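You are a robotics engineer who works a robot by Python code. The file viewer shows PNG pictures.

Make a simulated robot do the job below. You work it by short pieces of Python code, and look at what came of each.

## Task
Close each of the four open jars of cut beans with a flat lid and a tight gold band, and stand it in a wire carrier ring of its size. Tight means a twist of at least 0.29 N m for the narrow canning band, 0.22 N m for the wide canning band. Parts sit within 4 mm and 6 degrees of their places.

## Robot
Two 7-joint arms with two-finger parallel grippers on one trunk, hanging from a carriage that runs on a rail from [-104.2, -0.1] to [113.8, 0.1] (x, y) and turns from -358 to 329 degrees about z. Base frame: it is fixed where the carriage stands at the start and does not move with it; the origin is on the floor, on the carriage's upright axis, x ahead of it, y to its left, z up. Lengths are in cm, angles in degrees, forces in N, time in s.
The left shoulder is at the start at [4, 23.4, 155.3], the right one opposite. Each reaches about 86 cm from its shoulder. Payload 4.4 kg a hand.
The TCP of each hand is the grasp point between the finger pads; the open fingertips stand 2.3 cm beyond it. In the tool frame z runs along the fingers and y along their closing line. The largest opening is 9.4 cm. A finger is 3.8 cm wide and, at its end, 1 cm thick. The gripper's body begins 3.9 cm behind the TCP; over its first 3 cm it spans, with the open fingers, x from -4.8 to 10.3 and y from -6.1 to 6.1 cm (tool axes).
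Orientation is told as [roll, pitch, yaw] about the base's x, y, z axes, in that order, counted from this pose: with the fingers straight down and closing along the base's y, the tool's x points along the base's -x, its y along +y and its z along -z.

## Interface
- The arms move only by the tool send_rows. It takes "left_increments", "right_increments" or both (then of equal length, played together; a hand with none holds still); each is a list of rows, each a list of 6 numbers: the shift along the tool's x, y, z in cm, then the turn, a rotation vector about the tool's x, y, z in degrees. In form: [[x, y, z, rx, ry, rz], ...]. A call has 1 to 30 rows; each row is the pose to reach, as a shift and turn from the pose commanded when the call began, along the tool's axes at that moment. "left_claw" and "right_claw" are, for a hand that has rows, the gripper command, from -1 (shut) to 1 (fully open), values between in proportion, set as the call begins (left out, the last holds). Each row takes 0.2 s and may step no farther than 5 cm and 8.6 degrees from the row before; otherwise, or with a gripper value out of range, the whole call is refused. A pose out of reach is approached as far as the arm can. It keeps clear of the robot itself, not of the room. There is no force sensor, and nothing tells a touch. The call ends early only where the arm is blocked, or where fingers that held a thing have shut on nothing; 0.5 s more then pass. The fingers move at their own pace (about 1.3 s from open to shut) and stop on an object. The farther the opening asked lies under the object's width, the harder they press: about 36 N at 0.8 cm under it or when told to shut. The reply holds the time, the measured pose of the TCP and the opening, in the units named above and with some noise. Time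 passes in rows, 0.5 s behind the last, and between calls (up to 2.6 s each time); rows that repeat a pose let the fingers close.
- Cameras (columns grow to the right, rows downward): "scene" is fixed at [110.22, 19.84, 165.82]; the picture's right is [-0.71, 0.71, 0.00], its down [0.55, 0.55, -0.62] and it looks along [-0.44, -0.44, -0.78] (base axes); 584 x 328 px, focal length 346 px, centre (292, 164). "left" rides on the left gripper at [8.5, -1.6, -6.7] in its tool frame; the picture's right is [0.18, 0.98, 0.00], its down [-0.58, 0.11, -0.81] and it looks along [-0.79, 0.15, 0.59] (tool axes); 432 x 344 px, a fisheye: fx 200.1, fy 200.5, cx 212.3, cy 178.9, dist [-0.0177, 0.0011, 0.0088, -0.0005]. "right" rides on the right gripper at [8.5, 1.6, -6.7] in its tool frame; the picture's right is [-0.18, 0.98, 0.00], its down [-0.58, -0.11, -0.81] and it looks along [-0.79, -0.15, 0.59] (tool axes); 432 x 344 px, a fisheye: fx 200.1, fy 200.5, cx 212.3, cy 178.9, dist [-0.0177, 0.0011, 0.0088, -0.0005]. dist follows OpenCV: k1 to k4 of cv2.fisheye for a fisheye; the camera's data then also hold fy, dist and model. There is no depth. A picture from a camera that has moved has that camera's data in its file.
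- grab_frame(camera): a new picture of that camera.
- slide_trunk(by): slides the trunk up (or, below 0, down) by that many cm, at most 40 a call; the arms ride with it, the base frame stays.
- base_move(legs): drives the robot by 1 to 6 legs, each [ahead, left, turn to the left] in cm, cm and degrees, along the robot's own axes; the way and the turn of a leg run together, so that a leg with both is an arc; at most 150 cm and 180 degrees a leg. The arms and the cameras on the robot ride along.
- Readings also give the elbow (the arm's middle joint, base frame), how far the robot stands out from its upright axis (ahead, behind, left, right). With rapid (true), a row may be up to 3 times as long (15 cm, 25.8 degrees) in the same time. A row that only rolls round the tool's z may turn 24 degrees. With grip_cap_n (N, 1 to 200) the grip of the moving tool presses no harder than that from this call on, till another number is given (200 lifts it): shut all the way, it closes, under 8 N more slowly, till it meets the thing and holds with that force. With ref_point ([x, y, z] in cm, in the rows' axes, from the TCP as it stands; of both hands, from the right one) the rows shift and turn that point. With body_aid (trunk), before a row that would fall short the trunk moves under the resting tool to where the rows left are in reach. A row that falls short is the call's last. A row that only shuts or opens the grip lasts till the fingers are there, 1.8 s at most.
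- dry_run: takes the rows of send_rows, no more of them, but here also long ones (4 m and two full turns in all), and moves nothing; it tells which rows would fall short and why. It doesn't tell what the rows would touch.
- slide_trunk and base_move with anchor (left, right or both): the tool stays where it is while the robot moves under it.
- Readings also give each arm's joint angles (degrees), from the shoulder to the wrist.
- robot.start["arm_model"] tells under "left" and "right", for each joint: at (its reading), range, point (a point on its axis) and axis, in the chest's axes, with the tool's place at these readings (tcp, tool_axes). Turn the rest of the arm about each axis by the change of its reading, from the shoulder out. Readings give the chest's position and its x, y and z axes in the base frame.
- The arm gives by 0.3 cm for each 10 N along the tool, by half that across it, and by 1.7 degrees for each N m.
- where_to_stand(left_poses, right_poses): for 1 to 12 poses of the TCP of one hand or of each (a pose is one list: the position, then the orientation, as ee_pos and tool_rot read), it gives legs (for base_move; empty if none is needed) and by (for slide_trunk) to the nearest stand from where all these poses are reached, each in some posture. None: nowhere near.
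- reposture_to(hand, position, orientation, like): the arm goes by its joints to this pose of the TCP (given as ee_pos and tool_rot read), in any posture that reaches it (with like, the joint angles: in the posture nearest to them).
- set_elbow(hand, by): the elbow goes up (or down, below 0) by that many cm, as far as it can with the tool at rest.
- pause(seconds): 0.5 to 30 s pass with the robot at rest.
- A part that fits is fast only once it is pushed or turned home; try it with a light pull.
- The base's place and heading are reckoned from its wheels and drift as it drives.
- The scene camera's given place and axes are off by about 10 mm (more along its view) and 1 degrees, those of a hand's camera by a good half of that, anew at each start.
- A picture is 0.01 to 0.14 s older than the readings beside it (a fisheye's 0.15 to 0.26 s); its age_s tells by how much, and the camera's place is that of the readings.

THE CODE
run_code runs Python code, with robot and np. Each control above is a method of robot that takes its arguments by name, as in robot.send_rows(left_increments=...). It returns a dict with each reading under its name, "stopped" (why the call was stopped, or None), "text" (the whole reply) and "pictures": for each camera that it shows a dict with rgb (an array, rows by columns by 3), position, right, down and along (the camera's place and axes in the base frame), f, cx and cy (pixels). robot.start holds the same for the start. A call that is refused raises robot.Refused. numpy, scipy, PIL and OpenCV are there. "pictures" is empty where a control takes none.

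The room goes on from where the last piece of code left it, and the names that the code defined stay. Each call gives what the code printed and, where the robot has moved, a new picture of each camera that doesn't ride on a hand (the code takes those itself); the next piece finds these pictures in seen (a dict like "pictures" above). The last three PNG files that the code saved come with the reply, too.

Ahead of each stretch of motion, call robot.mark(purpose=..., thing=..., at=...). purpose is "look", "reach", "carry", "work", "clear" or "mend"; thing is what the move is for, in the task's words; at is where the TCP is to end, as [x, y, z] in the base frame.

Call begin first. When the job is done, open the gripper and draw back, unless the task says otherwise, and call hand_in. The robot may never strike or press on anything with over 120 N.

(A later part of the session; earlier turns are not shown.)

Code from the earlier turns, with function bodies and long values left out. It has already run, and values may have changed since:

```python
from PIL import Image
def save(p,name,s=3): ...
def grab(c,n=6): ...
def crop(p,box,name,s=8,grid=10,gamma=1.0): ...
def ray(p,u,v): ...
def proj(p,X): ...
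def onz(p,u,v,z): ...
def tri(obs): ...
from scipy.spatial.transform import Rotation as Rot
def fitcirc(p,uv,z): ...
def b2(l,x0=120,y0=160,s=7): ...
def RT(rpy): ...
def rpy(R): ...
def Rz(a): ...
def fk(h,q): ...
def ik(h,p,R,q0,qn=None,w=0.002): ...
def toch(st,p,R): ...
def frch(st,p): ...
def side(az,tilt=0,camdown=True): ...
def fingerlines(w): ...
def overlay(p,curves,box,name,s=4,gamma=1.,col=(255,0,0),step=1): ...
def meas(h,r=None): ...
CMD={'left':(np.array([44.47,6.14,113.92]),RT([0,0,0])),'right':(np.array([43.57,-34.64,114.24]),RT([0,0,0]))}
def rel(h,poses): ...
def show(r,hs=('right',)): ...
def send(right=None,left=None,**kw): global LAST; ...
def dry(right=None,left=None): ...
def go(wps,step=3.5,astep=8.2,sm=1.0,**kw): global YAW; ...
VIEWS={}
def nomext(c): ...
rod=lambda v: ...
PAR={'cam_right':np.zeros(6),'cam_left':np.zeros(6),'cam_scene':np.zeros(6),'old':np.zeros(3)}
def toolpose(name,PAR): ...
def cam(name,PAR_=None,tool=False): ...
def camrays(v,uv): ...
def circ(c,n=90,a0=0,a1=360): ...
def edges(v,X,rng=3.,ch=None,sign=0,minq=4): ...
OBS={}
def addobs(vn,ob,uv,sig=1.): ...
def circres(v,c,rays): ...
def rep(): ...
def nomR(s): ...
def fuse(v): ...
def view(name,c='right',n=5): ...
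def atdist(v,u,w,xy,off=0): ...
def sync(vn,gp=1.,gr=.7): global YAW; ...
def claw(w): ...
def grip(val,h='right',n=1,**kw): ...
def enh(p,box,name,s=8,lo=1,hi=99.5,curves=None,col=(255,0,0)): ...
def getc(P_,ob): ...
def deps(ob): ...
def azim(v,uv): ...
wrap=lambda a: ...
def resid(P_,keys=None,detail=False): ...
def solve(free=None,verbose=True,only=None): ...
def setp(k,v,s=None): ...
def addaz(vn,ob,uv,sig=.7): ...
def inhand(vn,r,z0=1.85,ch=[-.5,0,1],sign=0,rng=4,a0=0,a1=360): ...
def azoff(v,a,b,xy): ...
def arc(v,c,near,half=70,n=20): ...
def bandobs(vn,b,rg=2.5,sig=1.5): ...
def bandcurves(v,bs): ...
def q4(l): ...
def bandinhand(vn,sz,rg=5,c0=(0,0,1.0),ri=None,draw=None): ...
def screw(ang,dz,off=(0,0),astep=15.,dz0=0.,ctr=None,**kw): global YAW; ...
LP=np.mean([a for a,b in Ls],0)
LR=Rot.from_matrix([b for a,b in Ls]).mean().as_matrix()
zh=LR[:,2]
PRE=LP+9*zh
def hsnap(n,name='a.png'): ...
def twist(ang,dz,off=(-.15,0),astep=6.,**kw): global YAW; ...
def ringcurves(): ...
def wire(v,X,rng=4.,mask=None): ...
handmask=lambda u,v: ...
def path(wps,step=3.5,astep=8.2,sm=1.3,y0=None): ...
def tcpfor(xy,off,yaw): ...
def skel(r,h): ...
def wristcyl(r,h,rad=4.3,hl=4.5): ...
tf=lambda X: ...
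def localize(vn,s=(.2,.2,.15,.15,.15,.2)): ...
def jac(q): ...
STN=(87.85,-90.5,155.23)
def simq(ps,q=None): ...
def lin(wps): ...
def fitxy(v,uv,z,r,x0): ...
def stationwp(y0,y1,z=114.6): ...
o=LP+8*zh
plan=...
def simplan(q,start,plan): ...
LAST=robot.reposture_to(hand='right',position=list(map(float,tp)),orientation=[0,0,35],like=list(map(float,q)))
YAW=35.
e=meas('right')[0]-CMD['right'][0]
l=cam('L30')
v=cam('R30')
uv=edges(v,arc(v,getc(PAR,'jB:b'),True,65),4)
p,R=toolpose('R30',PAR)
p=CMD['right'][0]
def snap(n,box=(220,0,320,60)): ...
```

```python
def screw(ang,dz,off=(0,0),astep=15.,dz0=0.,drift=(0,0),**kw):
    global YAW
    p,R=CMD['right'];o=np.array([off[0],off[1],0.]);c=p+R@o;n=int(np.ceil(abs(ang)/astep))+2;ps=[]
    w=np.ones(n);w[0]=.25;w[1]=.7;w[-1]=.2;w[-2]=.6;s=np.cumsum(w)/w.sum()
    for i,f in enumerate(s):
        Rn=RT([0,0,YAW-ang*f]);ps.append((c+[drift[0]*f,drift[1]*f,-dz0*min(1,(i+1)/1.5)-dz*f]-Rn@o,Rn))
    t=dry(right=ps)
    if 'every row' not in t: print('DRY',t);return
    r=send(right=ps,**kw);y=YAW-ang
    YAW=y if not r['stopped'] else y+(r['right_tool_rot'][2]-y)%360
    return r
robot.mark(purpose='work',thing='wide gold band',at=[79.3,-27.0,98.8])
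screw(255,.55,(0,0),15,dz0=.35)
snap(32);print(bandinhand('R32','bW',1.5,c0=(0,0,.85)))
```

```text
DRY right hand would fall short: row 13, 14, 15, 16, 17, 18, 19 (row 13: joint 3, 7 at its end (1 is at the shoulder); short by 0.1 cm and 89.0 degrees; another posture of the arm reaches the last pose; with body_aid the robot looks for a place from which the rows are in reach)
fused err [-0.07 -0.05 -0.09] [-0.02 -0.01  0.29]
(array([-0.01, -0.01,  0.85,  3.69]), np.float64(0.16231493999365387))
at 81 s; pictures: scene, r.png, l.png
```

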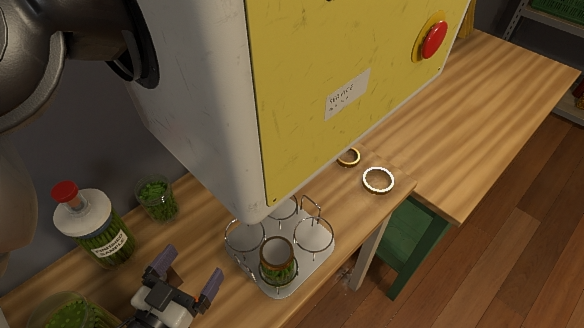

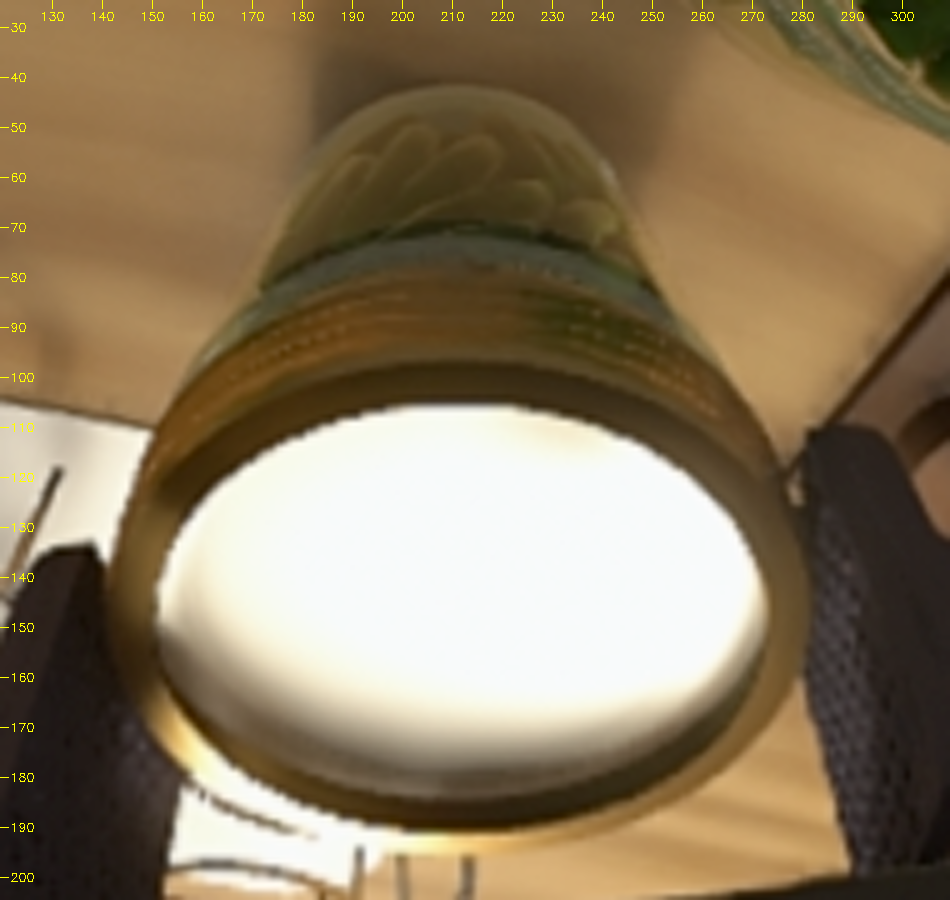

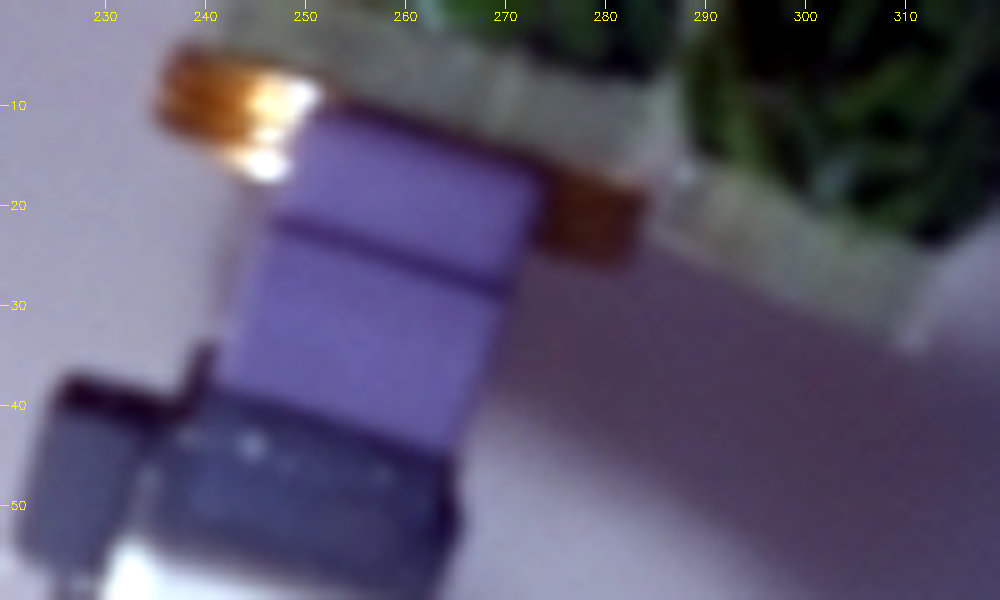

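```python
def rel(h,poses):
    p0,R0_=CMD[h];out=[];prev=np.zeros(3)
    for p,R in poses:
        v=Rot.from_matrix(R0_.T@R).as_rotvec(degrees=True);n=np.linalg.norm(v)
        if n>1e-6:
            alt=v*(n-360)/n
            if np.linalg.norm(alt-prev)<np.linalg.norm(v-prev): v=alt
        prev=v;out.append([*map(float,R0_.T@(p-p0)),*map(float,v)])
    return out
screw(255,.55,(0,0),15,dz0=.35)
snap(32);print(bandinhand('R32','bW',1.5,c0=(0,0,.85)))
```

```text
right t 85.4 pos [ 79.3  -27.11  98.84] rot [0.0, 0.1, -134.8] w 8.77 | err [ 0.01 -0.12  0.18] [ 0.07 -0.07  0.2 ] | q [-17.5, -10.5, -15.2, 102.2, -14.2, -87.7, 56.6] elb [72.26, 4.31, 119.56] chestz 155.26
fused err [-0.06 -0.08  0.19] [0.04 0.05 0.2 ]
(array([-0.1 , -0.04,  0.98,  3.69]), np.float64(0.13629817615257236))
at 85 s; pictures: scene, r.png, l.png
```

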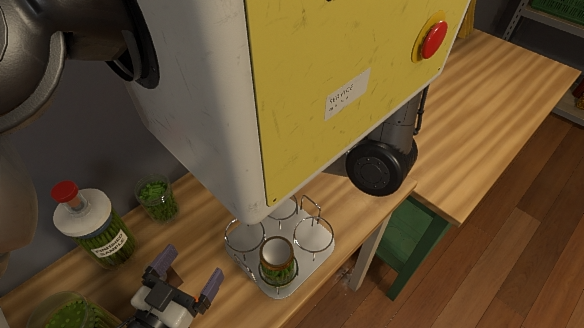

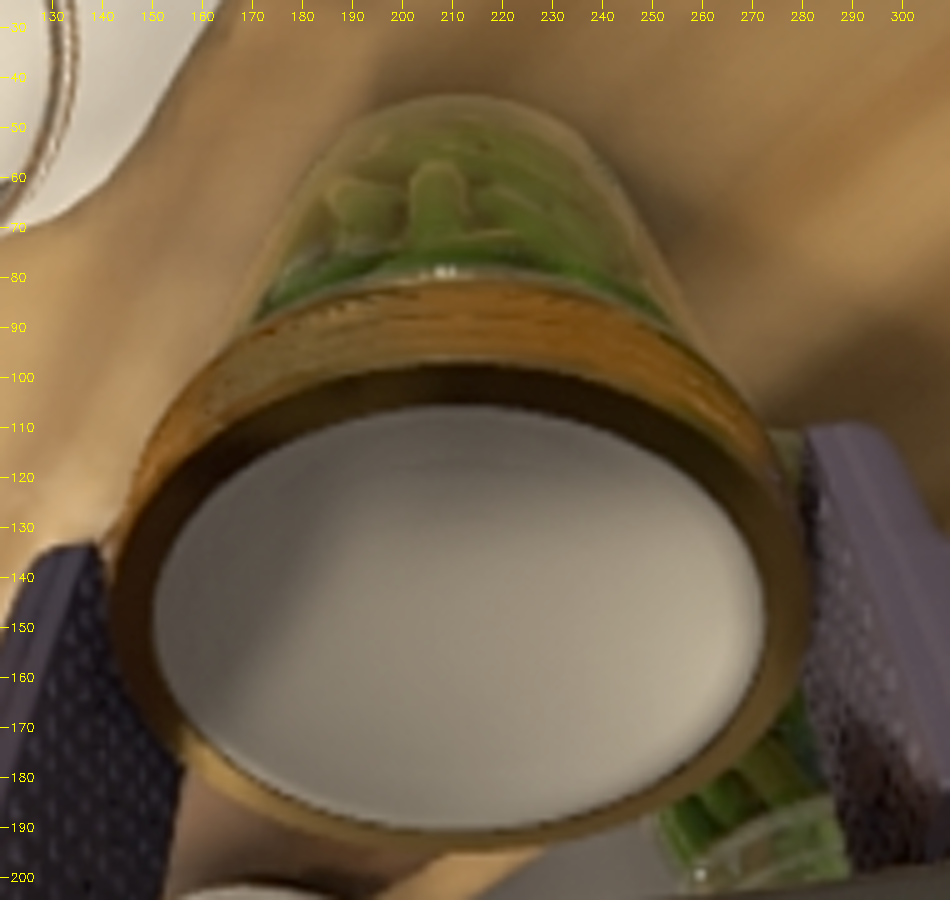

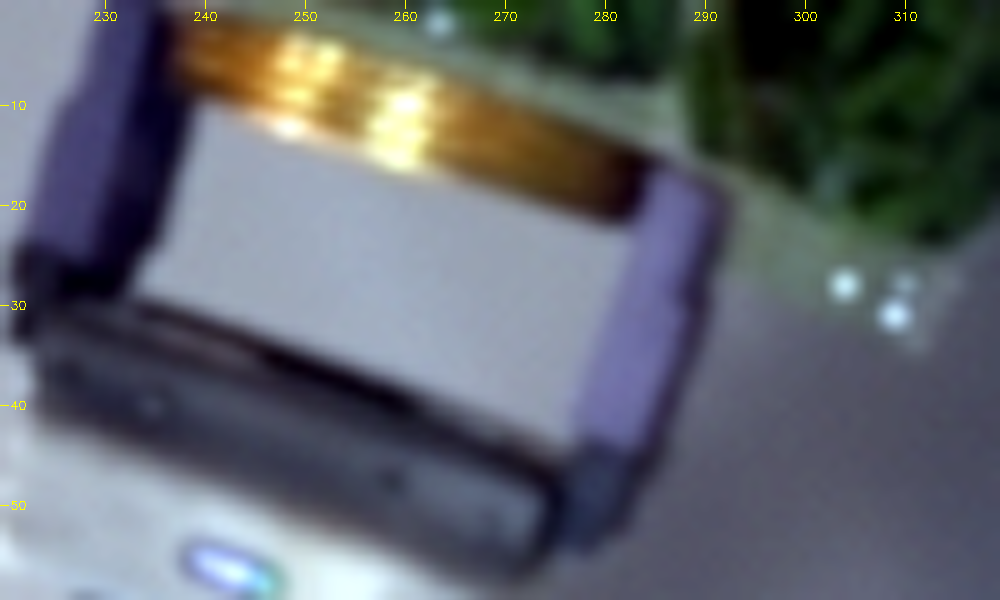

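```python
STW=LP+1.2*zh
robot.mark(purpose='carry',thing='wide jar of cut beans, to the holding hand',at=[float(STW[0]),float(STW[1]),113.8])
p=CMD['right'][0]
go([(p[0],p[1],p[2]+1.5,YAW)],step=1.,sm=.6)
snap(33)
w=[(79.5,-26.9,107,-110),(PRE[0]-1,PRE[1]-.5,113.8,-50),(STW[0],STW[1],113.8,-25)];print(simq(path(w,2.8)),dry(right=path(w,2.8)))
```

```text
right t 86.3 pos [ 79.3  -27.03  99.88] rot [-0.1, 0.2, -135.0] w 8.77 | err [ 0.01 -0.04 -0.28] [ 0.21 -0.07  0.  ] | q [-16.8, -7.6, -18.1, 104.3, -12.1, -90.5, 60.0] elb [70.28, 4.2, 119.01] chestz 155.19
fused err [-0.06 -0.09 -0.25] [ 0.13  0.02 -0.01]
(array([  -6.,  -12.,  -76.,  104.,   -9., -114.,    7.]), array([ 75.2,  -1. , 119.4]), np.float64(-1.0)) every row is in reach
at 86 s; pictures: scene, r.png, l.png
```

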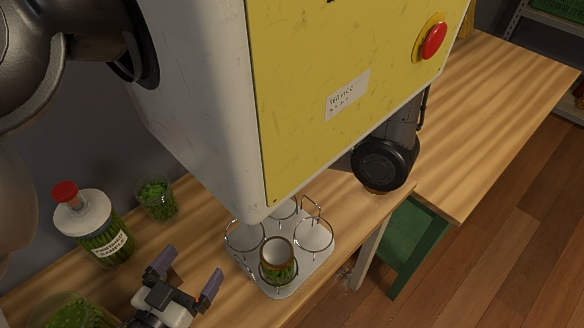

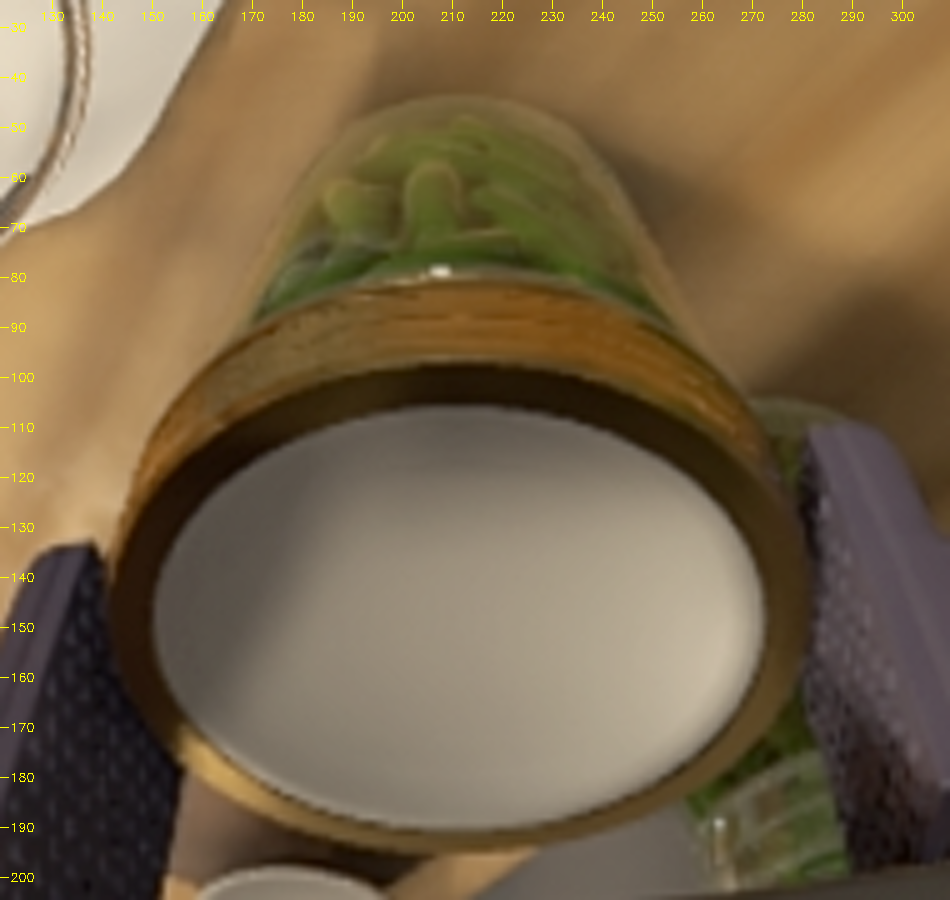

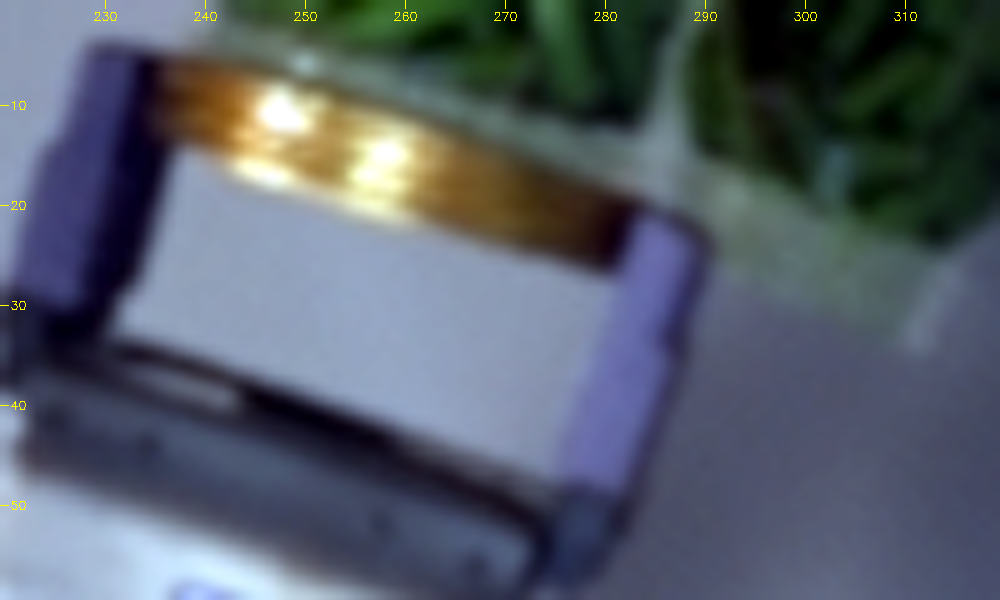

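```python
r=go(w,step=2.8)
def jarinleft(n,zb):
    view('L%s'%n,'left');view('R%s'%n);l=cam('L%s'%n);p,R=toolpose('R%s'%n,PAR);print('tcp in holder frame',LR.T@(p-LP))
    overlay(l,[circ(np.r_[p[:2],zb,3.4],40)],(100,40,330,260),'b.png',4,gamma=.55)
jarinleft(34,100.5)
if not r['stopped'] and np.abs(meas('right')[0]-CMD['right'][0]).max()<.6:
    robot.mark(purpose='work',thing='wide gold band',at=[float(STW[0]),float(STW[1]),113.5])
    grip(-1,'left',grip_cap_n=24)
    view('R35');view('L35','left')
    twist(60,.35,(0,0),astep=7.5,grip_cap_n=24)
    hsnap(36);print(bandinhand('R36','bW',2.5,c0=(0,0,.95)))
    a=crop(VIEWS['R35'],(130,25,300,205),'c.png',4,gamma=.8);b=crop(VIEWS['L35'],(120,65,320,245),'c.png',4,gamma=.5);Image.fromarray(np.hstack([a,b])).save('c.png')
```

```text
right t 92.1 pos [104.66  -9.93 113.62] rot [-0.1, 0.3, -25.0] w 8.77 | err [-0.14 -0.01 -0.18] [0.04 0.31 0.  ] | q [44.4, -16.1, -112.5, 103.9, 46.5, -94.9, 61.5] elb [77.25, -27.67, 129.55] chestz 155.23
tcp in holder frame [-8.61 -0.07  1.29]
left t 93.2 pos [105.89  -9.52 104.91] rot [-29.5, -89.6, -131.0] w 7.98 | err [-0.04 -0.   -0.06] [ 0.17 -0.11 -0.06] | q [-35.5, 43.5, -35.6, 96.9, -21.6, 50.3, 21.3] elb [135.6, 10.03, 130.57] chestz 155.23
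right t 95.6 pos [104.87 -10.07 113.6 ] rot [0.2, 0.2, -83.1] w 8.85 | err [ 0.07 -0.15  0.15] [ 0.22 -0.18  1.9 ] | q [30.3, -11.7, -102.5, 103.8, 33.6, -105.0, 106.9] elb [74.79, -21.54, 123.86] chestz 155.23
left t 95.6 pos [106.05  -9.5  104.8 ] rot [-15.9, -89.4, -146.3] w 7.98 | err [ 0.12  0.02 -0.17] [ 0.21 -0.34 -1.76] | q [-34.4, 44.1, -36.6, 96.7, -22.5, 50.5, 22.2] elb [135.98, 9.46, 130.46] chestz 155.23
right fused err [-0.02 -0.11  0.16] [ 0.17 -0.05  1.91] 8.85
left fused err [ 0.01  0.05 -0.16] [ 0.16 -0.31 -1.82] 7.98
(array([ 0.04, -0.03,  1.17,  3.69]), np.float64(0.13195894933118812))
at 96 s; pictures: scene, b.png, a.png, c.png
```

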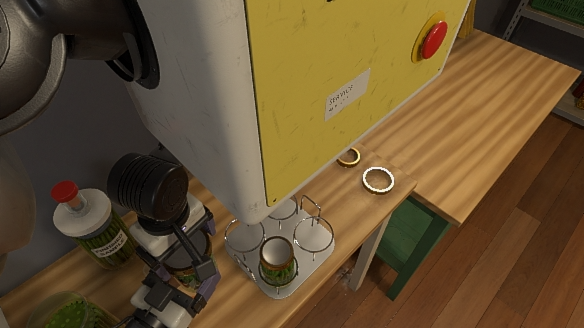

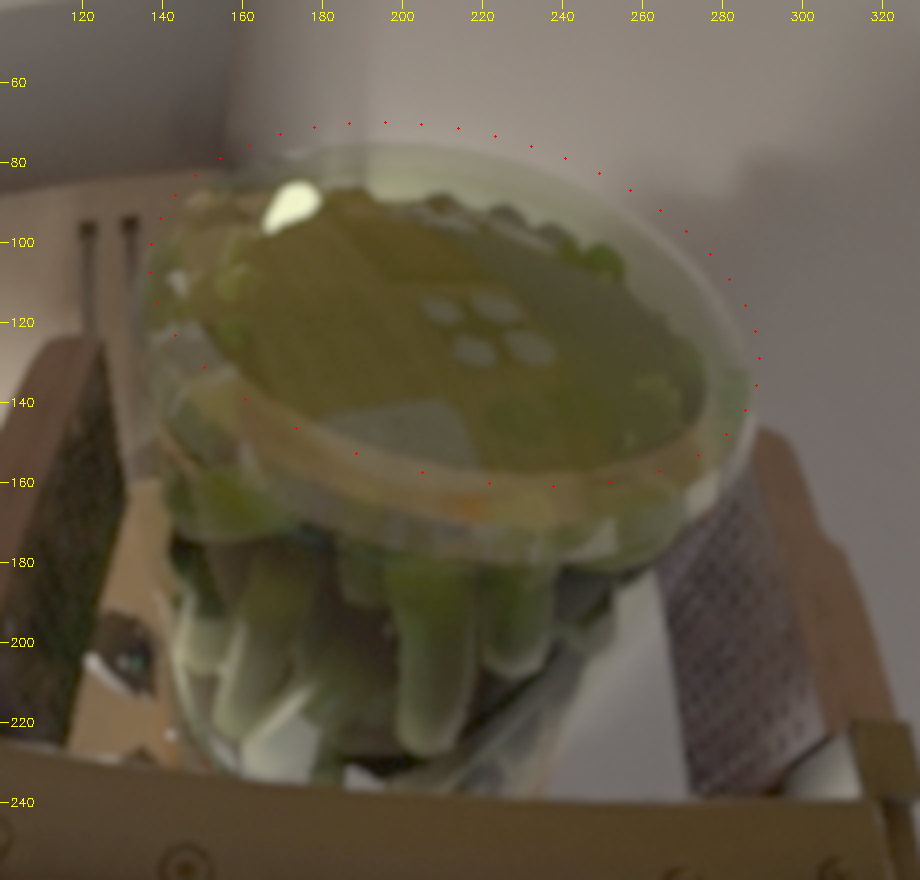

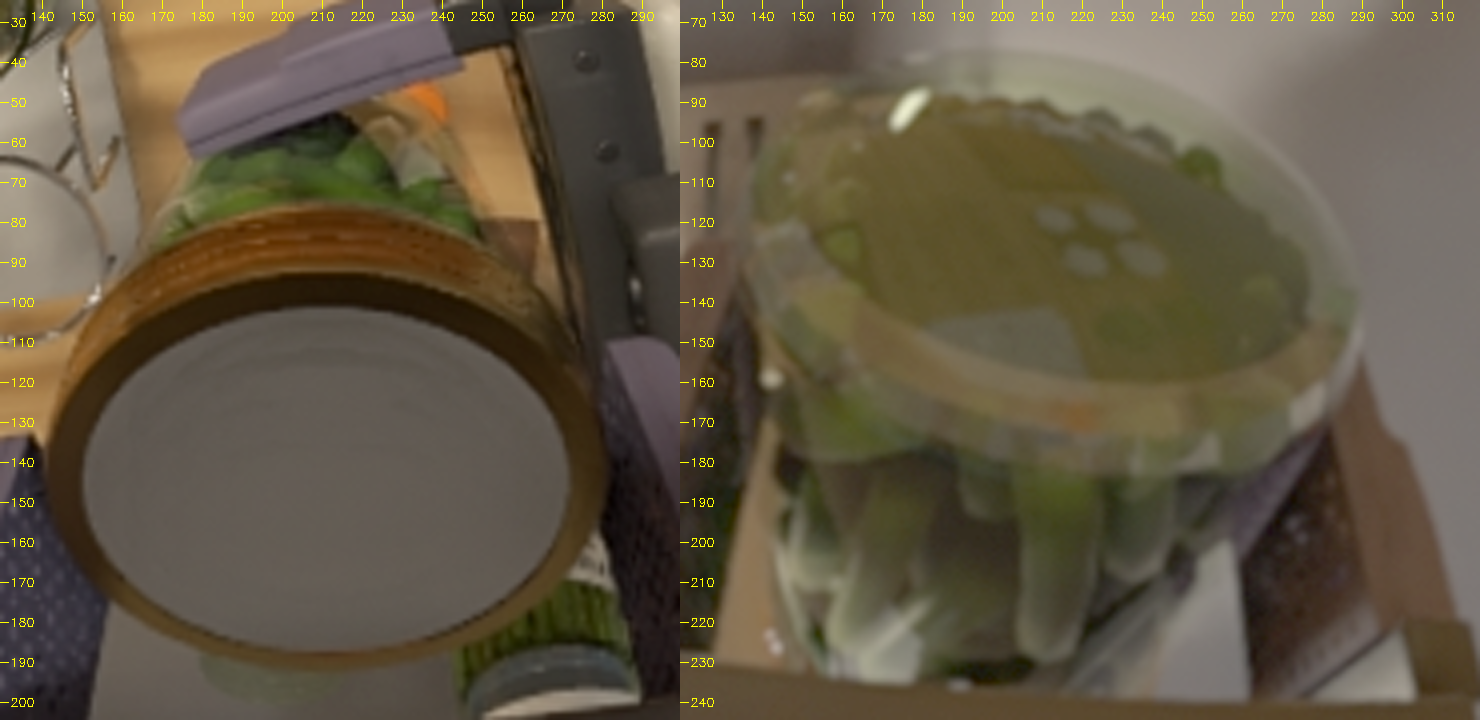

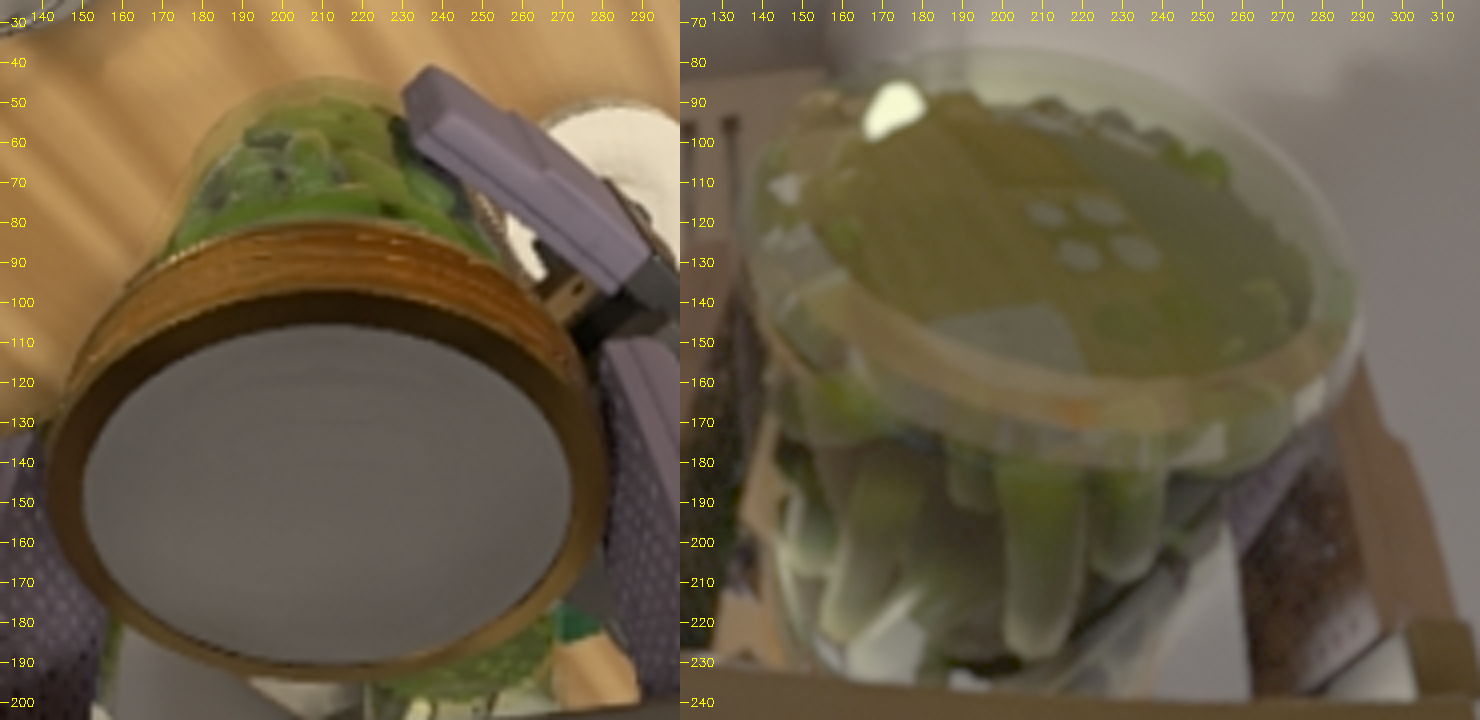

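```python
t=PAR['r3']+[.05,-.05]
w=[(o[0],o[1],113.4,-85),(86,-15,110.5,-85),(t[0],t[1],108,-85),(t[0],t[1],105.5,-85)];print(simq(path(w,2.8)),dry(right=path(w,2.8)))
robot.mark(purpose='clear',thing='wide jar of cut beans (holding hand lets go)',at=list(map(float,LP)))
grip(1,'left',grip_cap_n=30)
robot.mark(purpose='carry',thing='closed wide jar, to its wire carrier ring',at=[float(t[0]),float(t[1]),99.4])
go(w,step=2.8)
def overring(n,ring,L,sz):
    view('R%s'%n);view('S%s'%n,'scene');v=cam('R%s'%n);p,R=toolpose('R%s'%n,PAR);zb=p[2]-L
    c=getc(PAR,ring+':t');uv=wire(v,arc(v,c,True,85,30),3);rc=fitxy(v,uv,c[2],c[3],c);print('ring',len(uv),rc,'tcp',p)
    uv=edges(v,arc(v,np.r_[p[:2],zb,PAR[sz+':b'][1]],True,55),2,minq=1.5);jb=fitxy(v,uv,zb,PAR[sz+':b'][1],p);print('jar bottom',len(uv),jb,'ring-jar',rc-jb)
    overlay(v,[circ(np.r_[rc,c[2:]],40),circ(np.r_[jb,zb,PAR[sz+':b'][1]],40)],(130,0,300,130),'a.png',7,gamma=.8)
    overlay(cam('S%s'%n),ringcurves()+[circ(np.r_[c[:2],zb,PAR[sz+':b'][1]],30)],(215,175,350,300),'b.png',8,gamma=.8)
    return rc-jb
dxy=overring(37,'r3',13.3,'W')
```

```text
(array([  26.,   28., -119.,  128.,   10.,  -92.,  111.]), array([ 49.2, -17.2, 123.6]), np.float64(-24.3)) every row is in reach
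left t 96.6 pos [105.93  -9.49 104.97] rot [24.6, -89.9, 175.1] w 9.38 | err [-0.    0.03 -0.  ] [-0.14  0.05  0.14] | q [-35.7, 43.4, -35.3, 96.9, -21.4, 50.5, 20.9] elb [135.69, 10.2, 130.67] chestz 155.23
right t 100.0 pos [ 78.72  -3.36 105.3 ] rot [-0.3, 0.0, -85.1] w 8.85 | err [-0.05  0.06 -0.2 ] [-0.03  0.3  -0.1 ] | q [26.2, 27.4, -119.7, 127.6, 10.3, -92.0, 111.4] elb [49.39, -17.24, 123.81] chestz 155.23
ring 30 [78.92 -3.38] tcp [ 78.75  -3.36 105.32]
jar bottom 20 [78.65 -3.48] ring-jar [0.27 0.1 ]
at 100 s; pictures: scene, a.png, b.png
```

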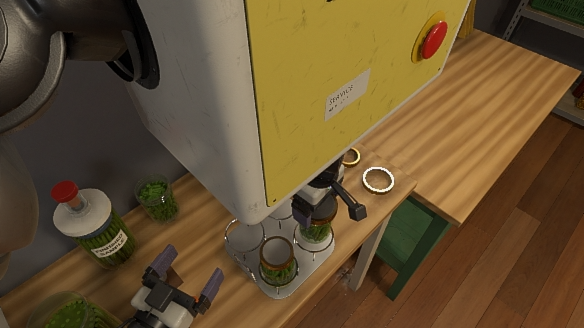

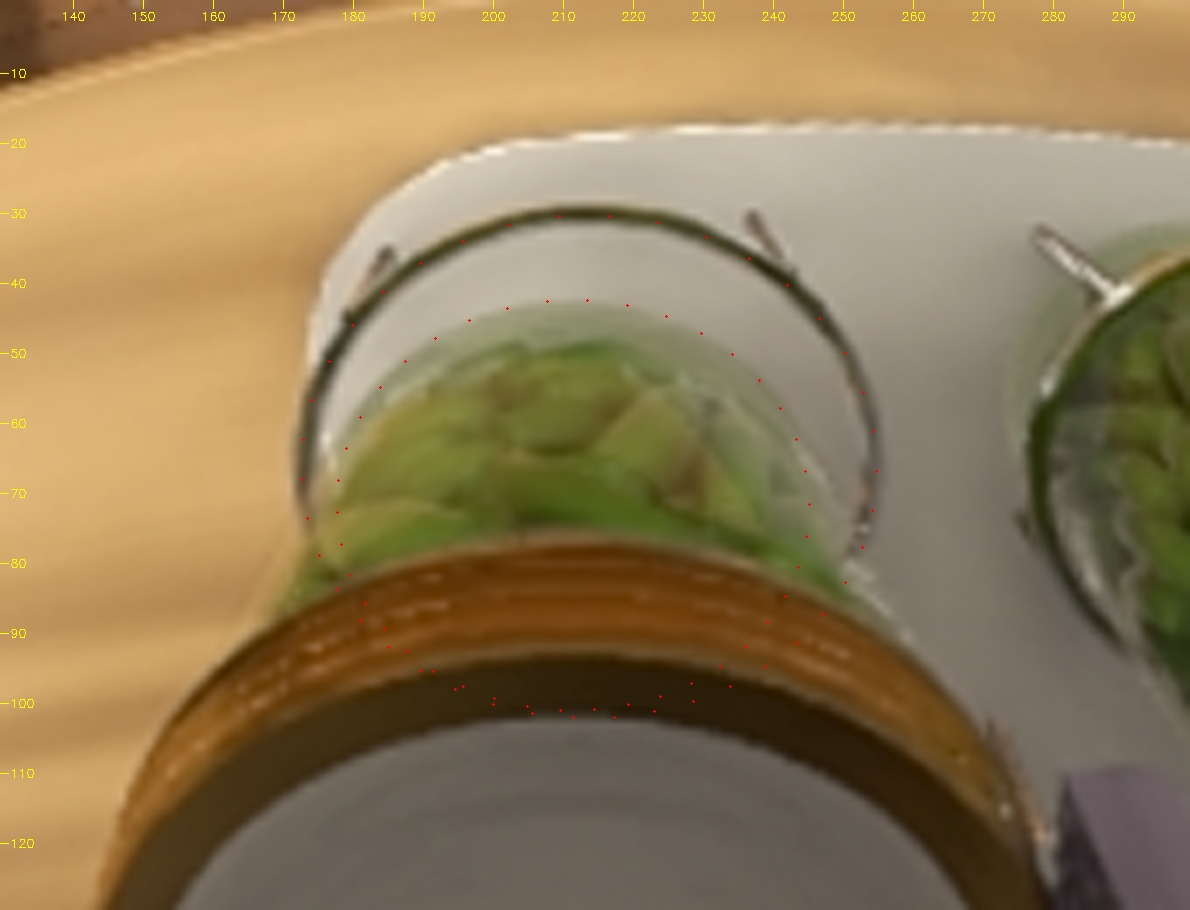

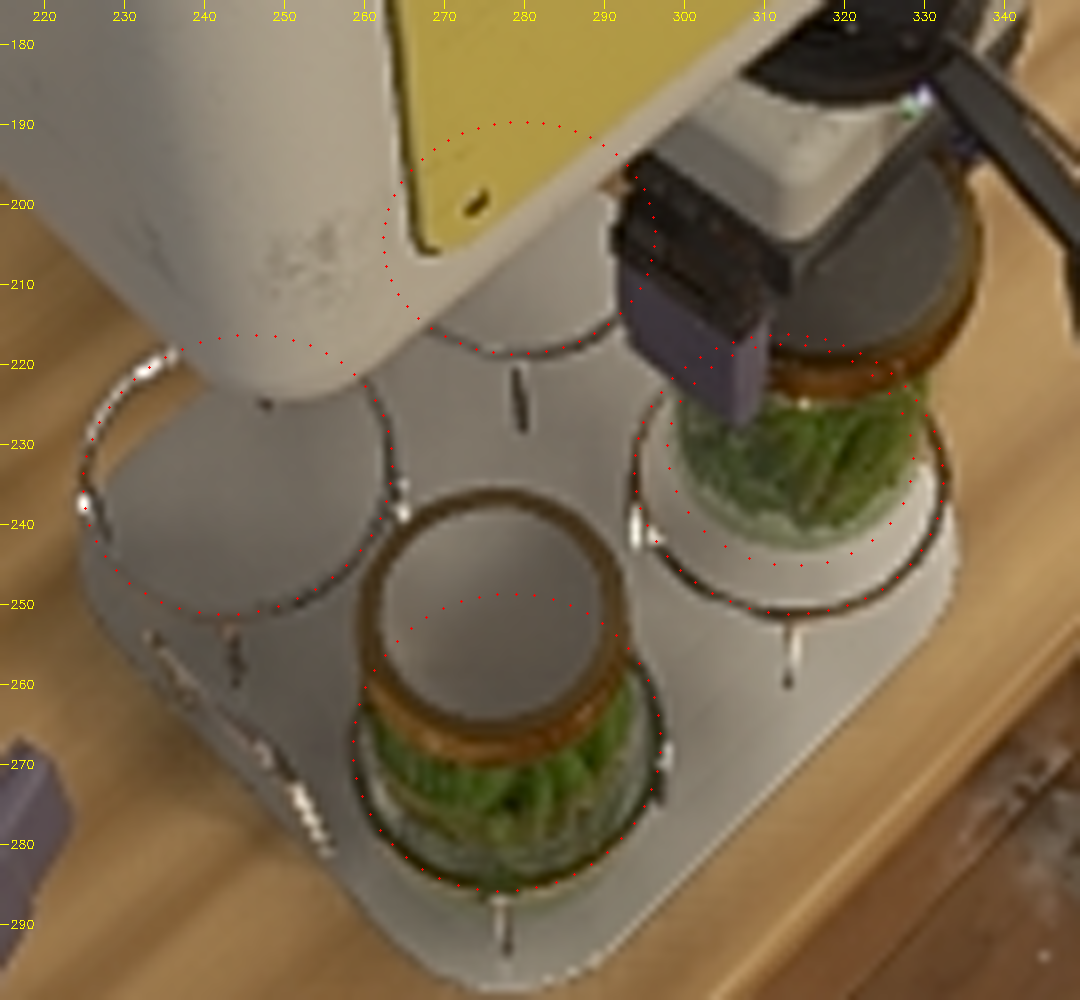

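```python
p=CMD['right'][0]
go([(p[0]+.27,p[1]+.12,104.3,-85),(p[0]+.27,p[1]+.12,99.3,-85)],step=1.2,sm=1)
view('R38');print('fused',VIEWS['R38']['tool'][0]-CMD['right'][0])
overlay(cam('R38'),[],(100,0,330,200),'a.png',4,gamma=.8);
simplan(LAST['right_joint angles'],(78.9,-3.3,100,-85),plan[5:12])
```

```text
right t 101.8 pos [78.99 -3.42 99.38] rot [-0.2, 0.1, -85.1] w 8.85 | err [-0.05 -0.12  0.08] [ 0.08  0.21 -0.1 ] | q [24.4, 26.3, -119.9, 116.6, 9.2, -82.6, 110.2] elb [50.12, -16.39, 122.86] chestz 155.2
fused [-0.09 -0.04  0.16]
   lN1 [  47.   46. -125.   88.   35.  -33.   73.] [ 38.9 -22.5 134.9] -22.5
   A lid [  65.   21. -125.   91.   58.  -51.   47.] [ 53.4 -35.4 138.2] -36.0
   bN1 [  46.   44. -145.   91.    3.  -31.   33.] [ 39.6 -22.1 133.8] -35.4
   A [  80.    2. -155.   91.   65.  -27.   -5.] [ 63.9 -40.2 145.9] -40.8
   A end [  52.   26. -106.   91.   51.  -62.  170.] [ 50.4 -30.7 133.1] -40.2
   st [  60.  -12. -120.  116.   53.  -85.  147.] [ 74.7 -34.2 135.7] -38.7
   r1 [  58.   12. -143.  115.   28.  -63.  135.] [ 58.2 -33.7 133.4] -36.7
at 102 s; pictures: scene, a.png
```

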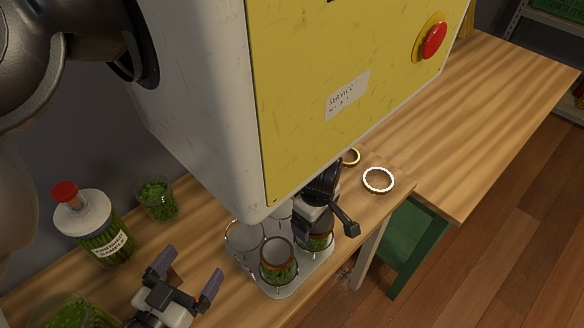

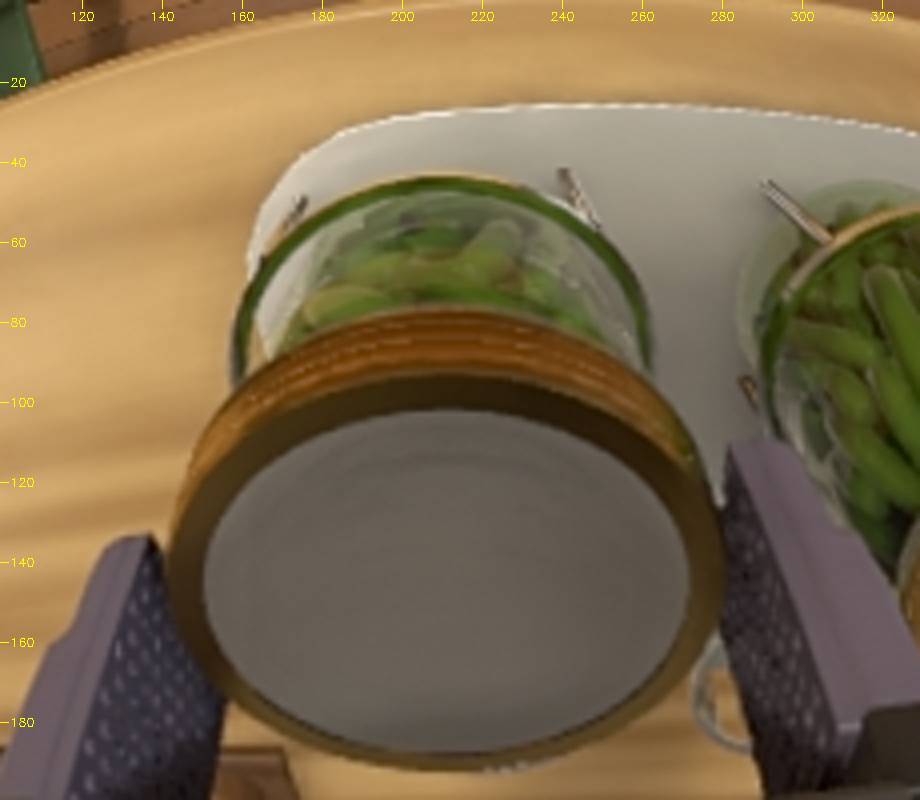

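```python
a=enh(cam('R0'),(50,50,150,150),'a.png',8);b=enh(cam('S0'),(260,0,360,100),'a.png',8,lo=15,hi=80);Image.fromarray(np.hstack([a,b])).save('a.png')
print(tri([(cam('R0'),124,70),(cam('S0'),298,66)]))
tp=np.array([54.23,-26.1,99.]);pc,Rc=toch(STN,tp,RT([0,0,-85]));q,e=ik('right',pc,Rc,[-14,32,-24,105,24,-72,10]);print(q)
q0=simq(path([(79,-3.3,102.5,-85),(77.5,-4.5,105.5,-85)],sm=.6))[0]
print('joint-linear',[(frch(STN,fk('right',q0+(q-q0)*t)[0]).round(0)) for t in np.linspace(0,1,8)])
simplan(q,(*tp,-85),plan[5:12])
```

```text
(array([ 41.15, -45.63,  97.66]), [np.float64(0.12172875820333204), np.float64(0.121728758203365)])
[-17.93  36.17 -17.14 106.76  27.19 -77.37  18.56]
joint-linear [array([ 77.,  -4., 105.]), array([ 80.,  -8., 105.]), array([ 81., -13., 104.]), array([ 80., -17., 103.]), array([ 76., -21., 102.]), array([ 70., -24., 100.]), array([ 63., -26.,  99.]), array([ 54., -26.,  99.])]
   lN1 [-13.  31. -23.  88.  25. -64.  10.] [ 46.    0.9 122.8] 0
   A lid [ 12.  16. -44.  91.  19. -89.  -1.] [ 56.3 -13.4 119.8] -13.6
   bN1 [-13.  50. -52.  91.  24. -44. -43.] [ 37.2   0.3 129.7] -13.3
   A [ 21.  22. -59.  91.  29. -84. -62.] [ 52.5 -17.8 122.4] -18.1
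   A end [ -2. -17.  -2.  91. -17. -90.  91.] [ 75.6  -5.6 119.4] -17.8
   st [ -21.  -11.  -61.  116.  -26. -112.   57.] [ 74.5   7.8 121. ] -8.3
   r1 [-23.  16. -42. 115.  -4. -88.  43.] [ 56.3   8.4 120.6] 0
at 102 s; pictures: a.png
```

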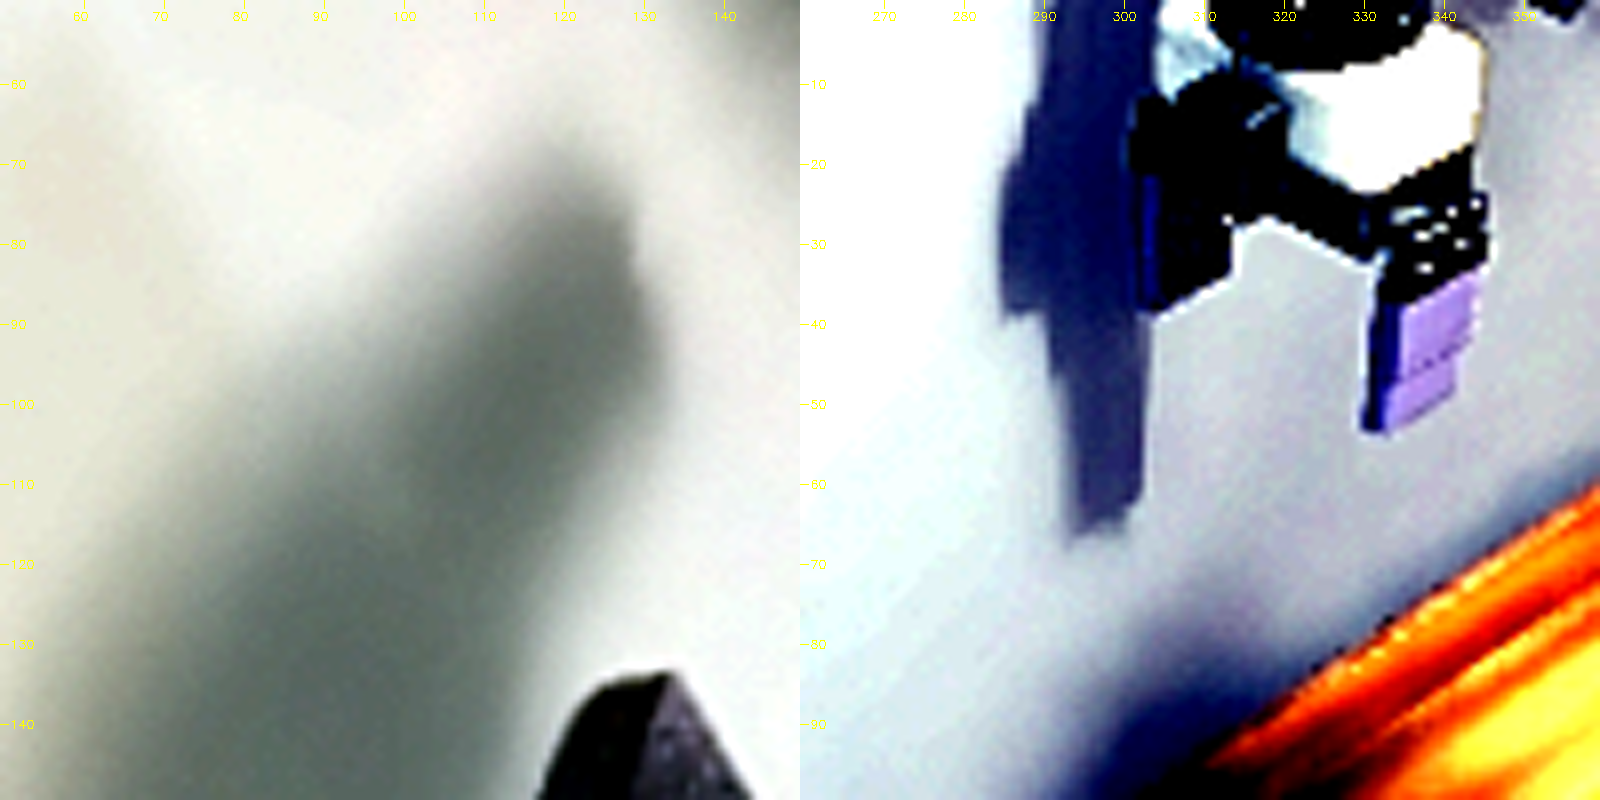

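```python
robot.mark(purpose='clear',thing='closed wide jar',at=[77.5,-4.5,105.5])
grip(1);view('R39')
p=CMD['right'][0]
go([(p[0],p[1],103,-85),(77.5,-4.5,105.5,-85)],sm=.6)
robot.mark(purpose='reach',thing='narrow flat lid',at=[54.23,-26.1,90.4])
LAST=robot.reposture_to(hand='right',position=list(map(float,tp)),orientation=[0,0,-85],like=list(map(float,q)))
CMD['right']=(tp,RT([0,0,-85]));YAW=-85.;show(LAST)
if not LAST['stopped'] and np.linalg.norm(meas('right')[0]-tp)<1:
    go([(54.23,-26.1,92.3,-85)],step=3,right_claw=.8)
    view('R40');view('S40','scene')
    for rg in(6,2):
        addobs('R40','lN1',edges(cam('R40'),circ(PAR['lN1'],50),rg,ch=[-.4,0,1],sign=-1,minq=2))
        addobs('R40','lW1',edges(cam('R40'),circ(PAR['lW1'],30,0,180),rg,ch=[0,0,1],sign=-1),1.5)
        localize('R40')
    overlay(cam('R40'),[circ(PAR[k],60) for k in('lN1','lW1')]+bandcurves(cam('R40'),['bN1']),(80,0,340,230),'a.png',5,gamma=.7);
    overlay(cam('S40'),ringcurves(),(215,175,350,300),'b.png',6,gamma=.8);
```

```text
right t 102.5 pos [79.26 -3.44 99.21] rot [-0.1, -0.1, -85.1] w 9.39 | err [ 0.22 -0.14 -0.09] [-0.11  0.09 -0.1 ] | q [24.3, 26.3, -119.8, 116.2, 9.1, -82.2, 110.1] elb [50.12, -16.39, 122.86] chestz 155.18
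right t 103.5 pos [ 77.4   -4.71 105.4 ] rot [0.0, 0.0, -85.1] w 9.39 | err [-0.1  -0.21 -0.1 ] [ 0.   0.  -0.1] | q [28.0, 30.1, -119.4, 128.7, 11.1, -89.8, 110.2] elb [47.73, -17.58, 124.54] chestz 155.22
right t 107.2 pos [ 54.2  -26.07  99.08] rot [0.1, 0.2, -84.9] w 9.39 | err [-0.03  0.03  0.08] [ 0.21 -0.08  0.1 ] | q [-17.6, 36.2, -17.5, 106.6, 27.3, -77.5, 18.5] elb [42.75, 3.0, 124.8] chestz 155.19
right t 108.6 pos [ 54.38 -26.    92.44] rot [0.1, 0.1, -84.9] w 8.49 | err [0.15 0.1  0.14] [ 0.11 -0.09  0.1 ] | q [-14.6, 31.9, -20.5, 93.2, 25.0, -68.4, 14.8] elb [45.56, 1.72, 123.21] chestz 155.19
at 109 s; pictures: scene, a.png, b.png
```

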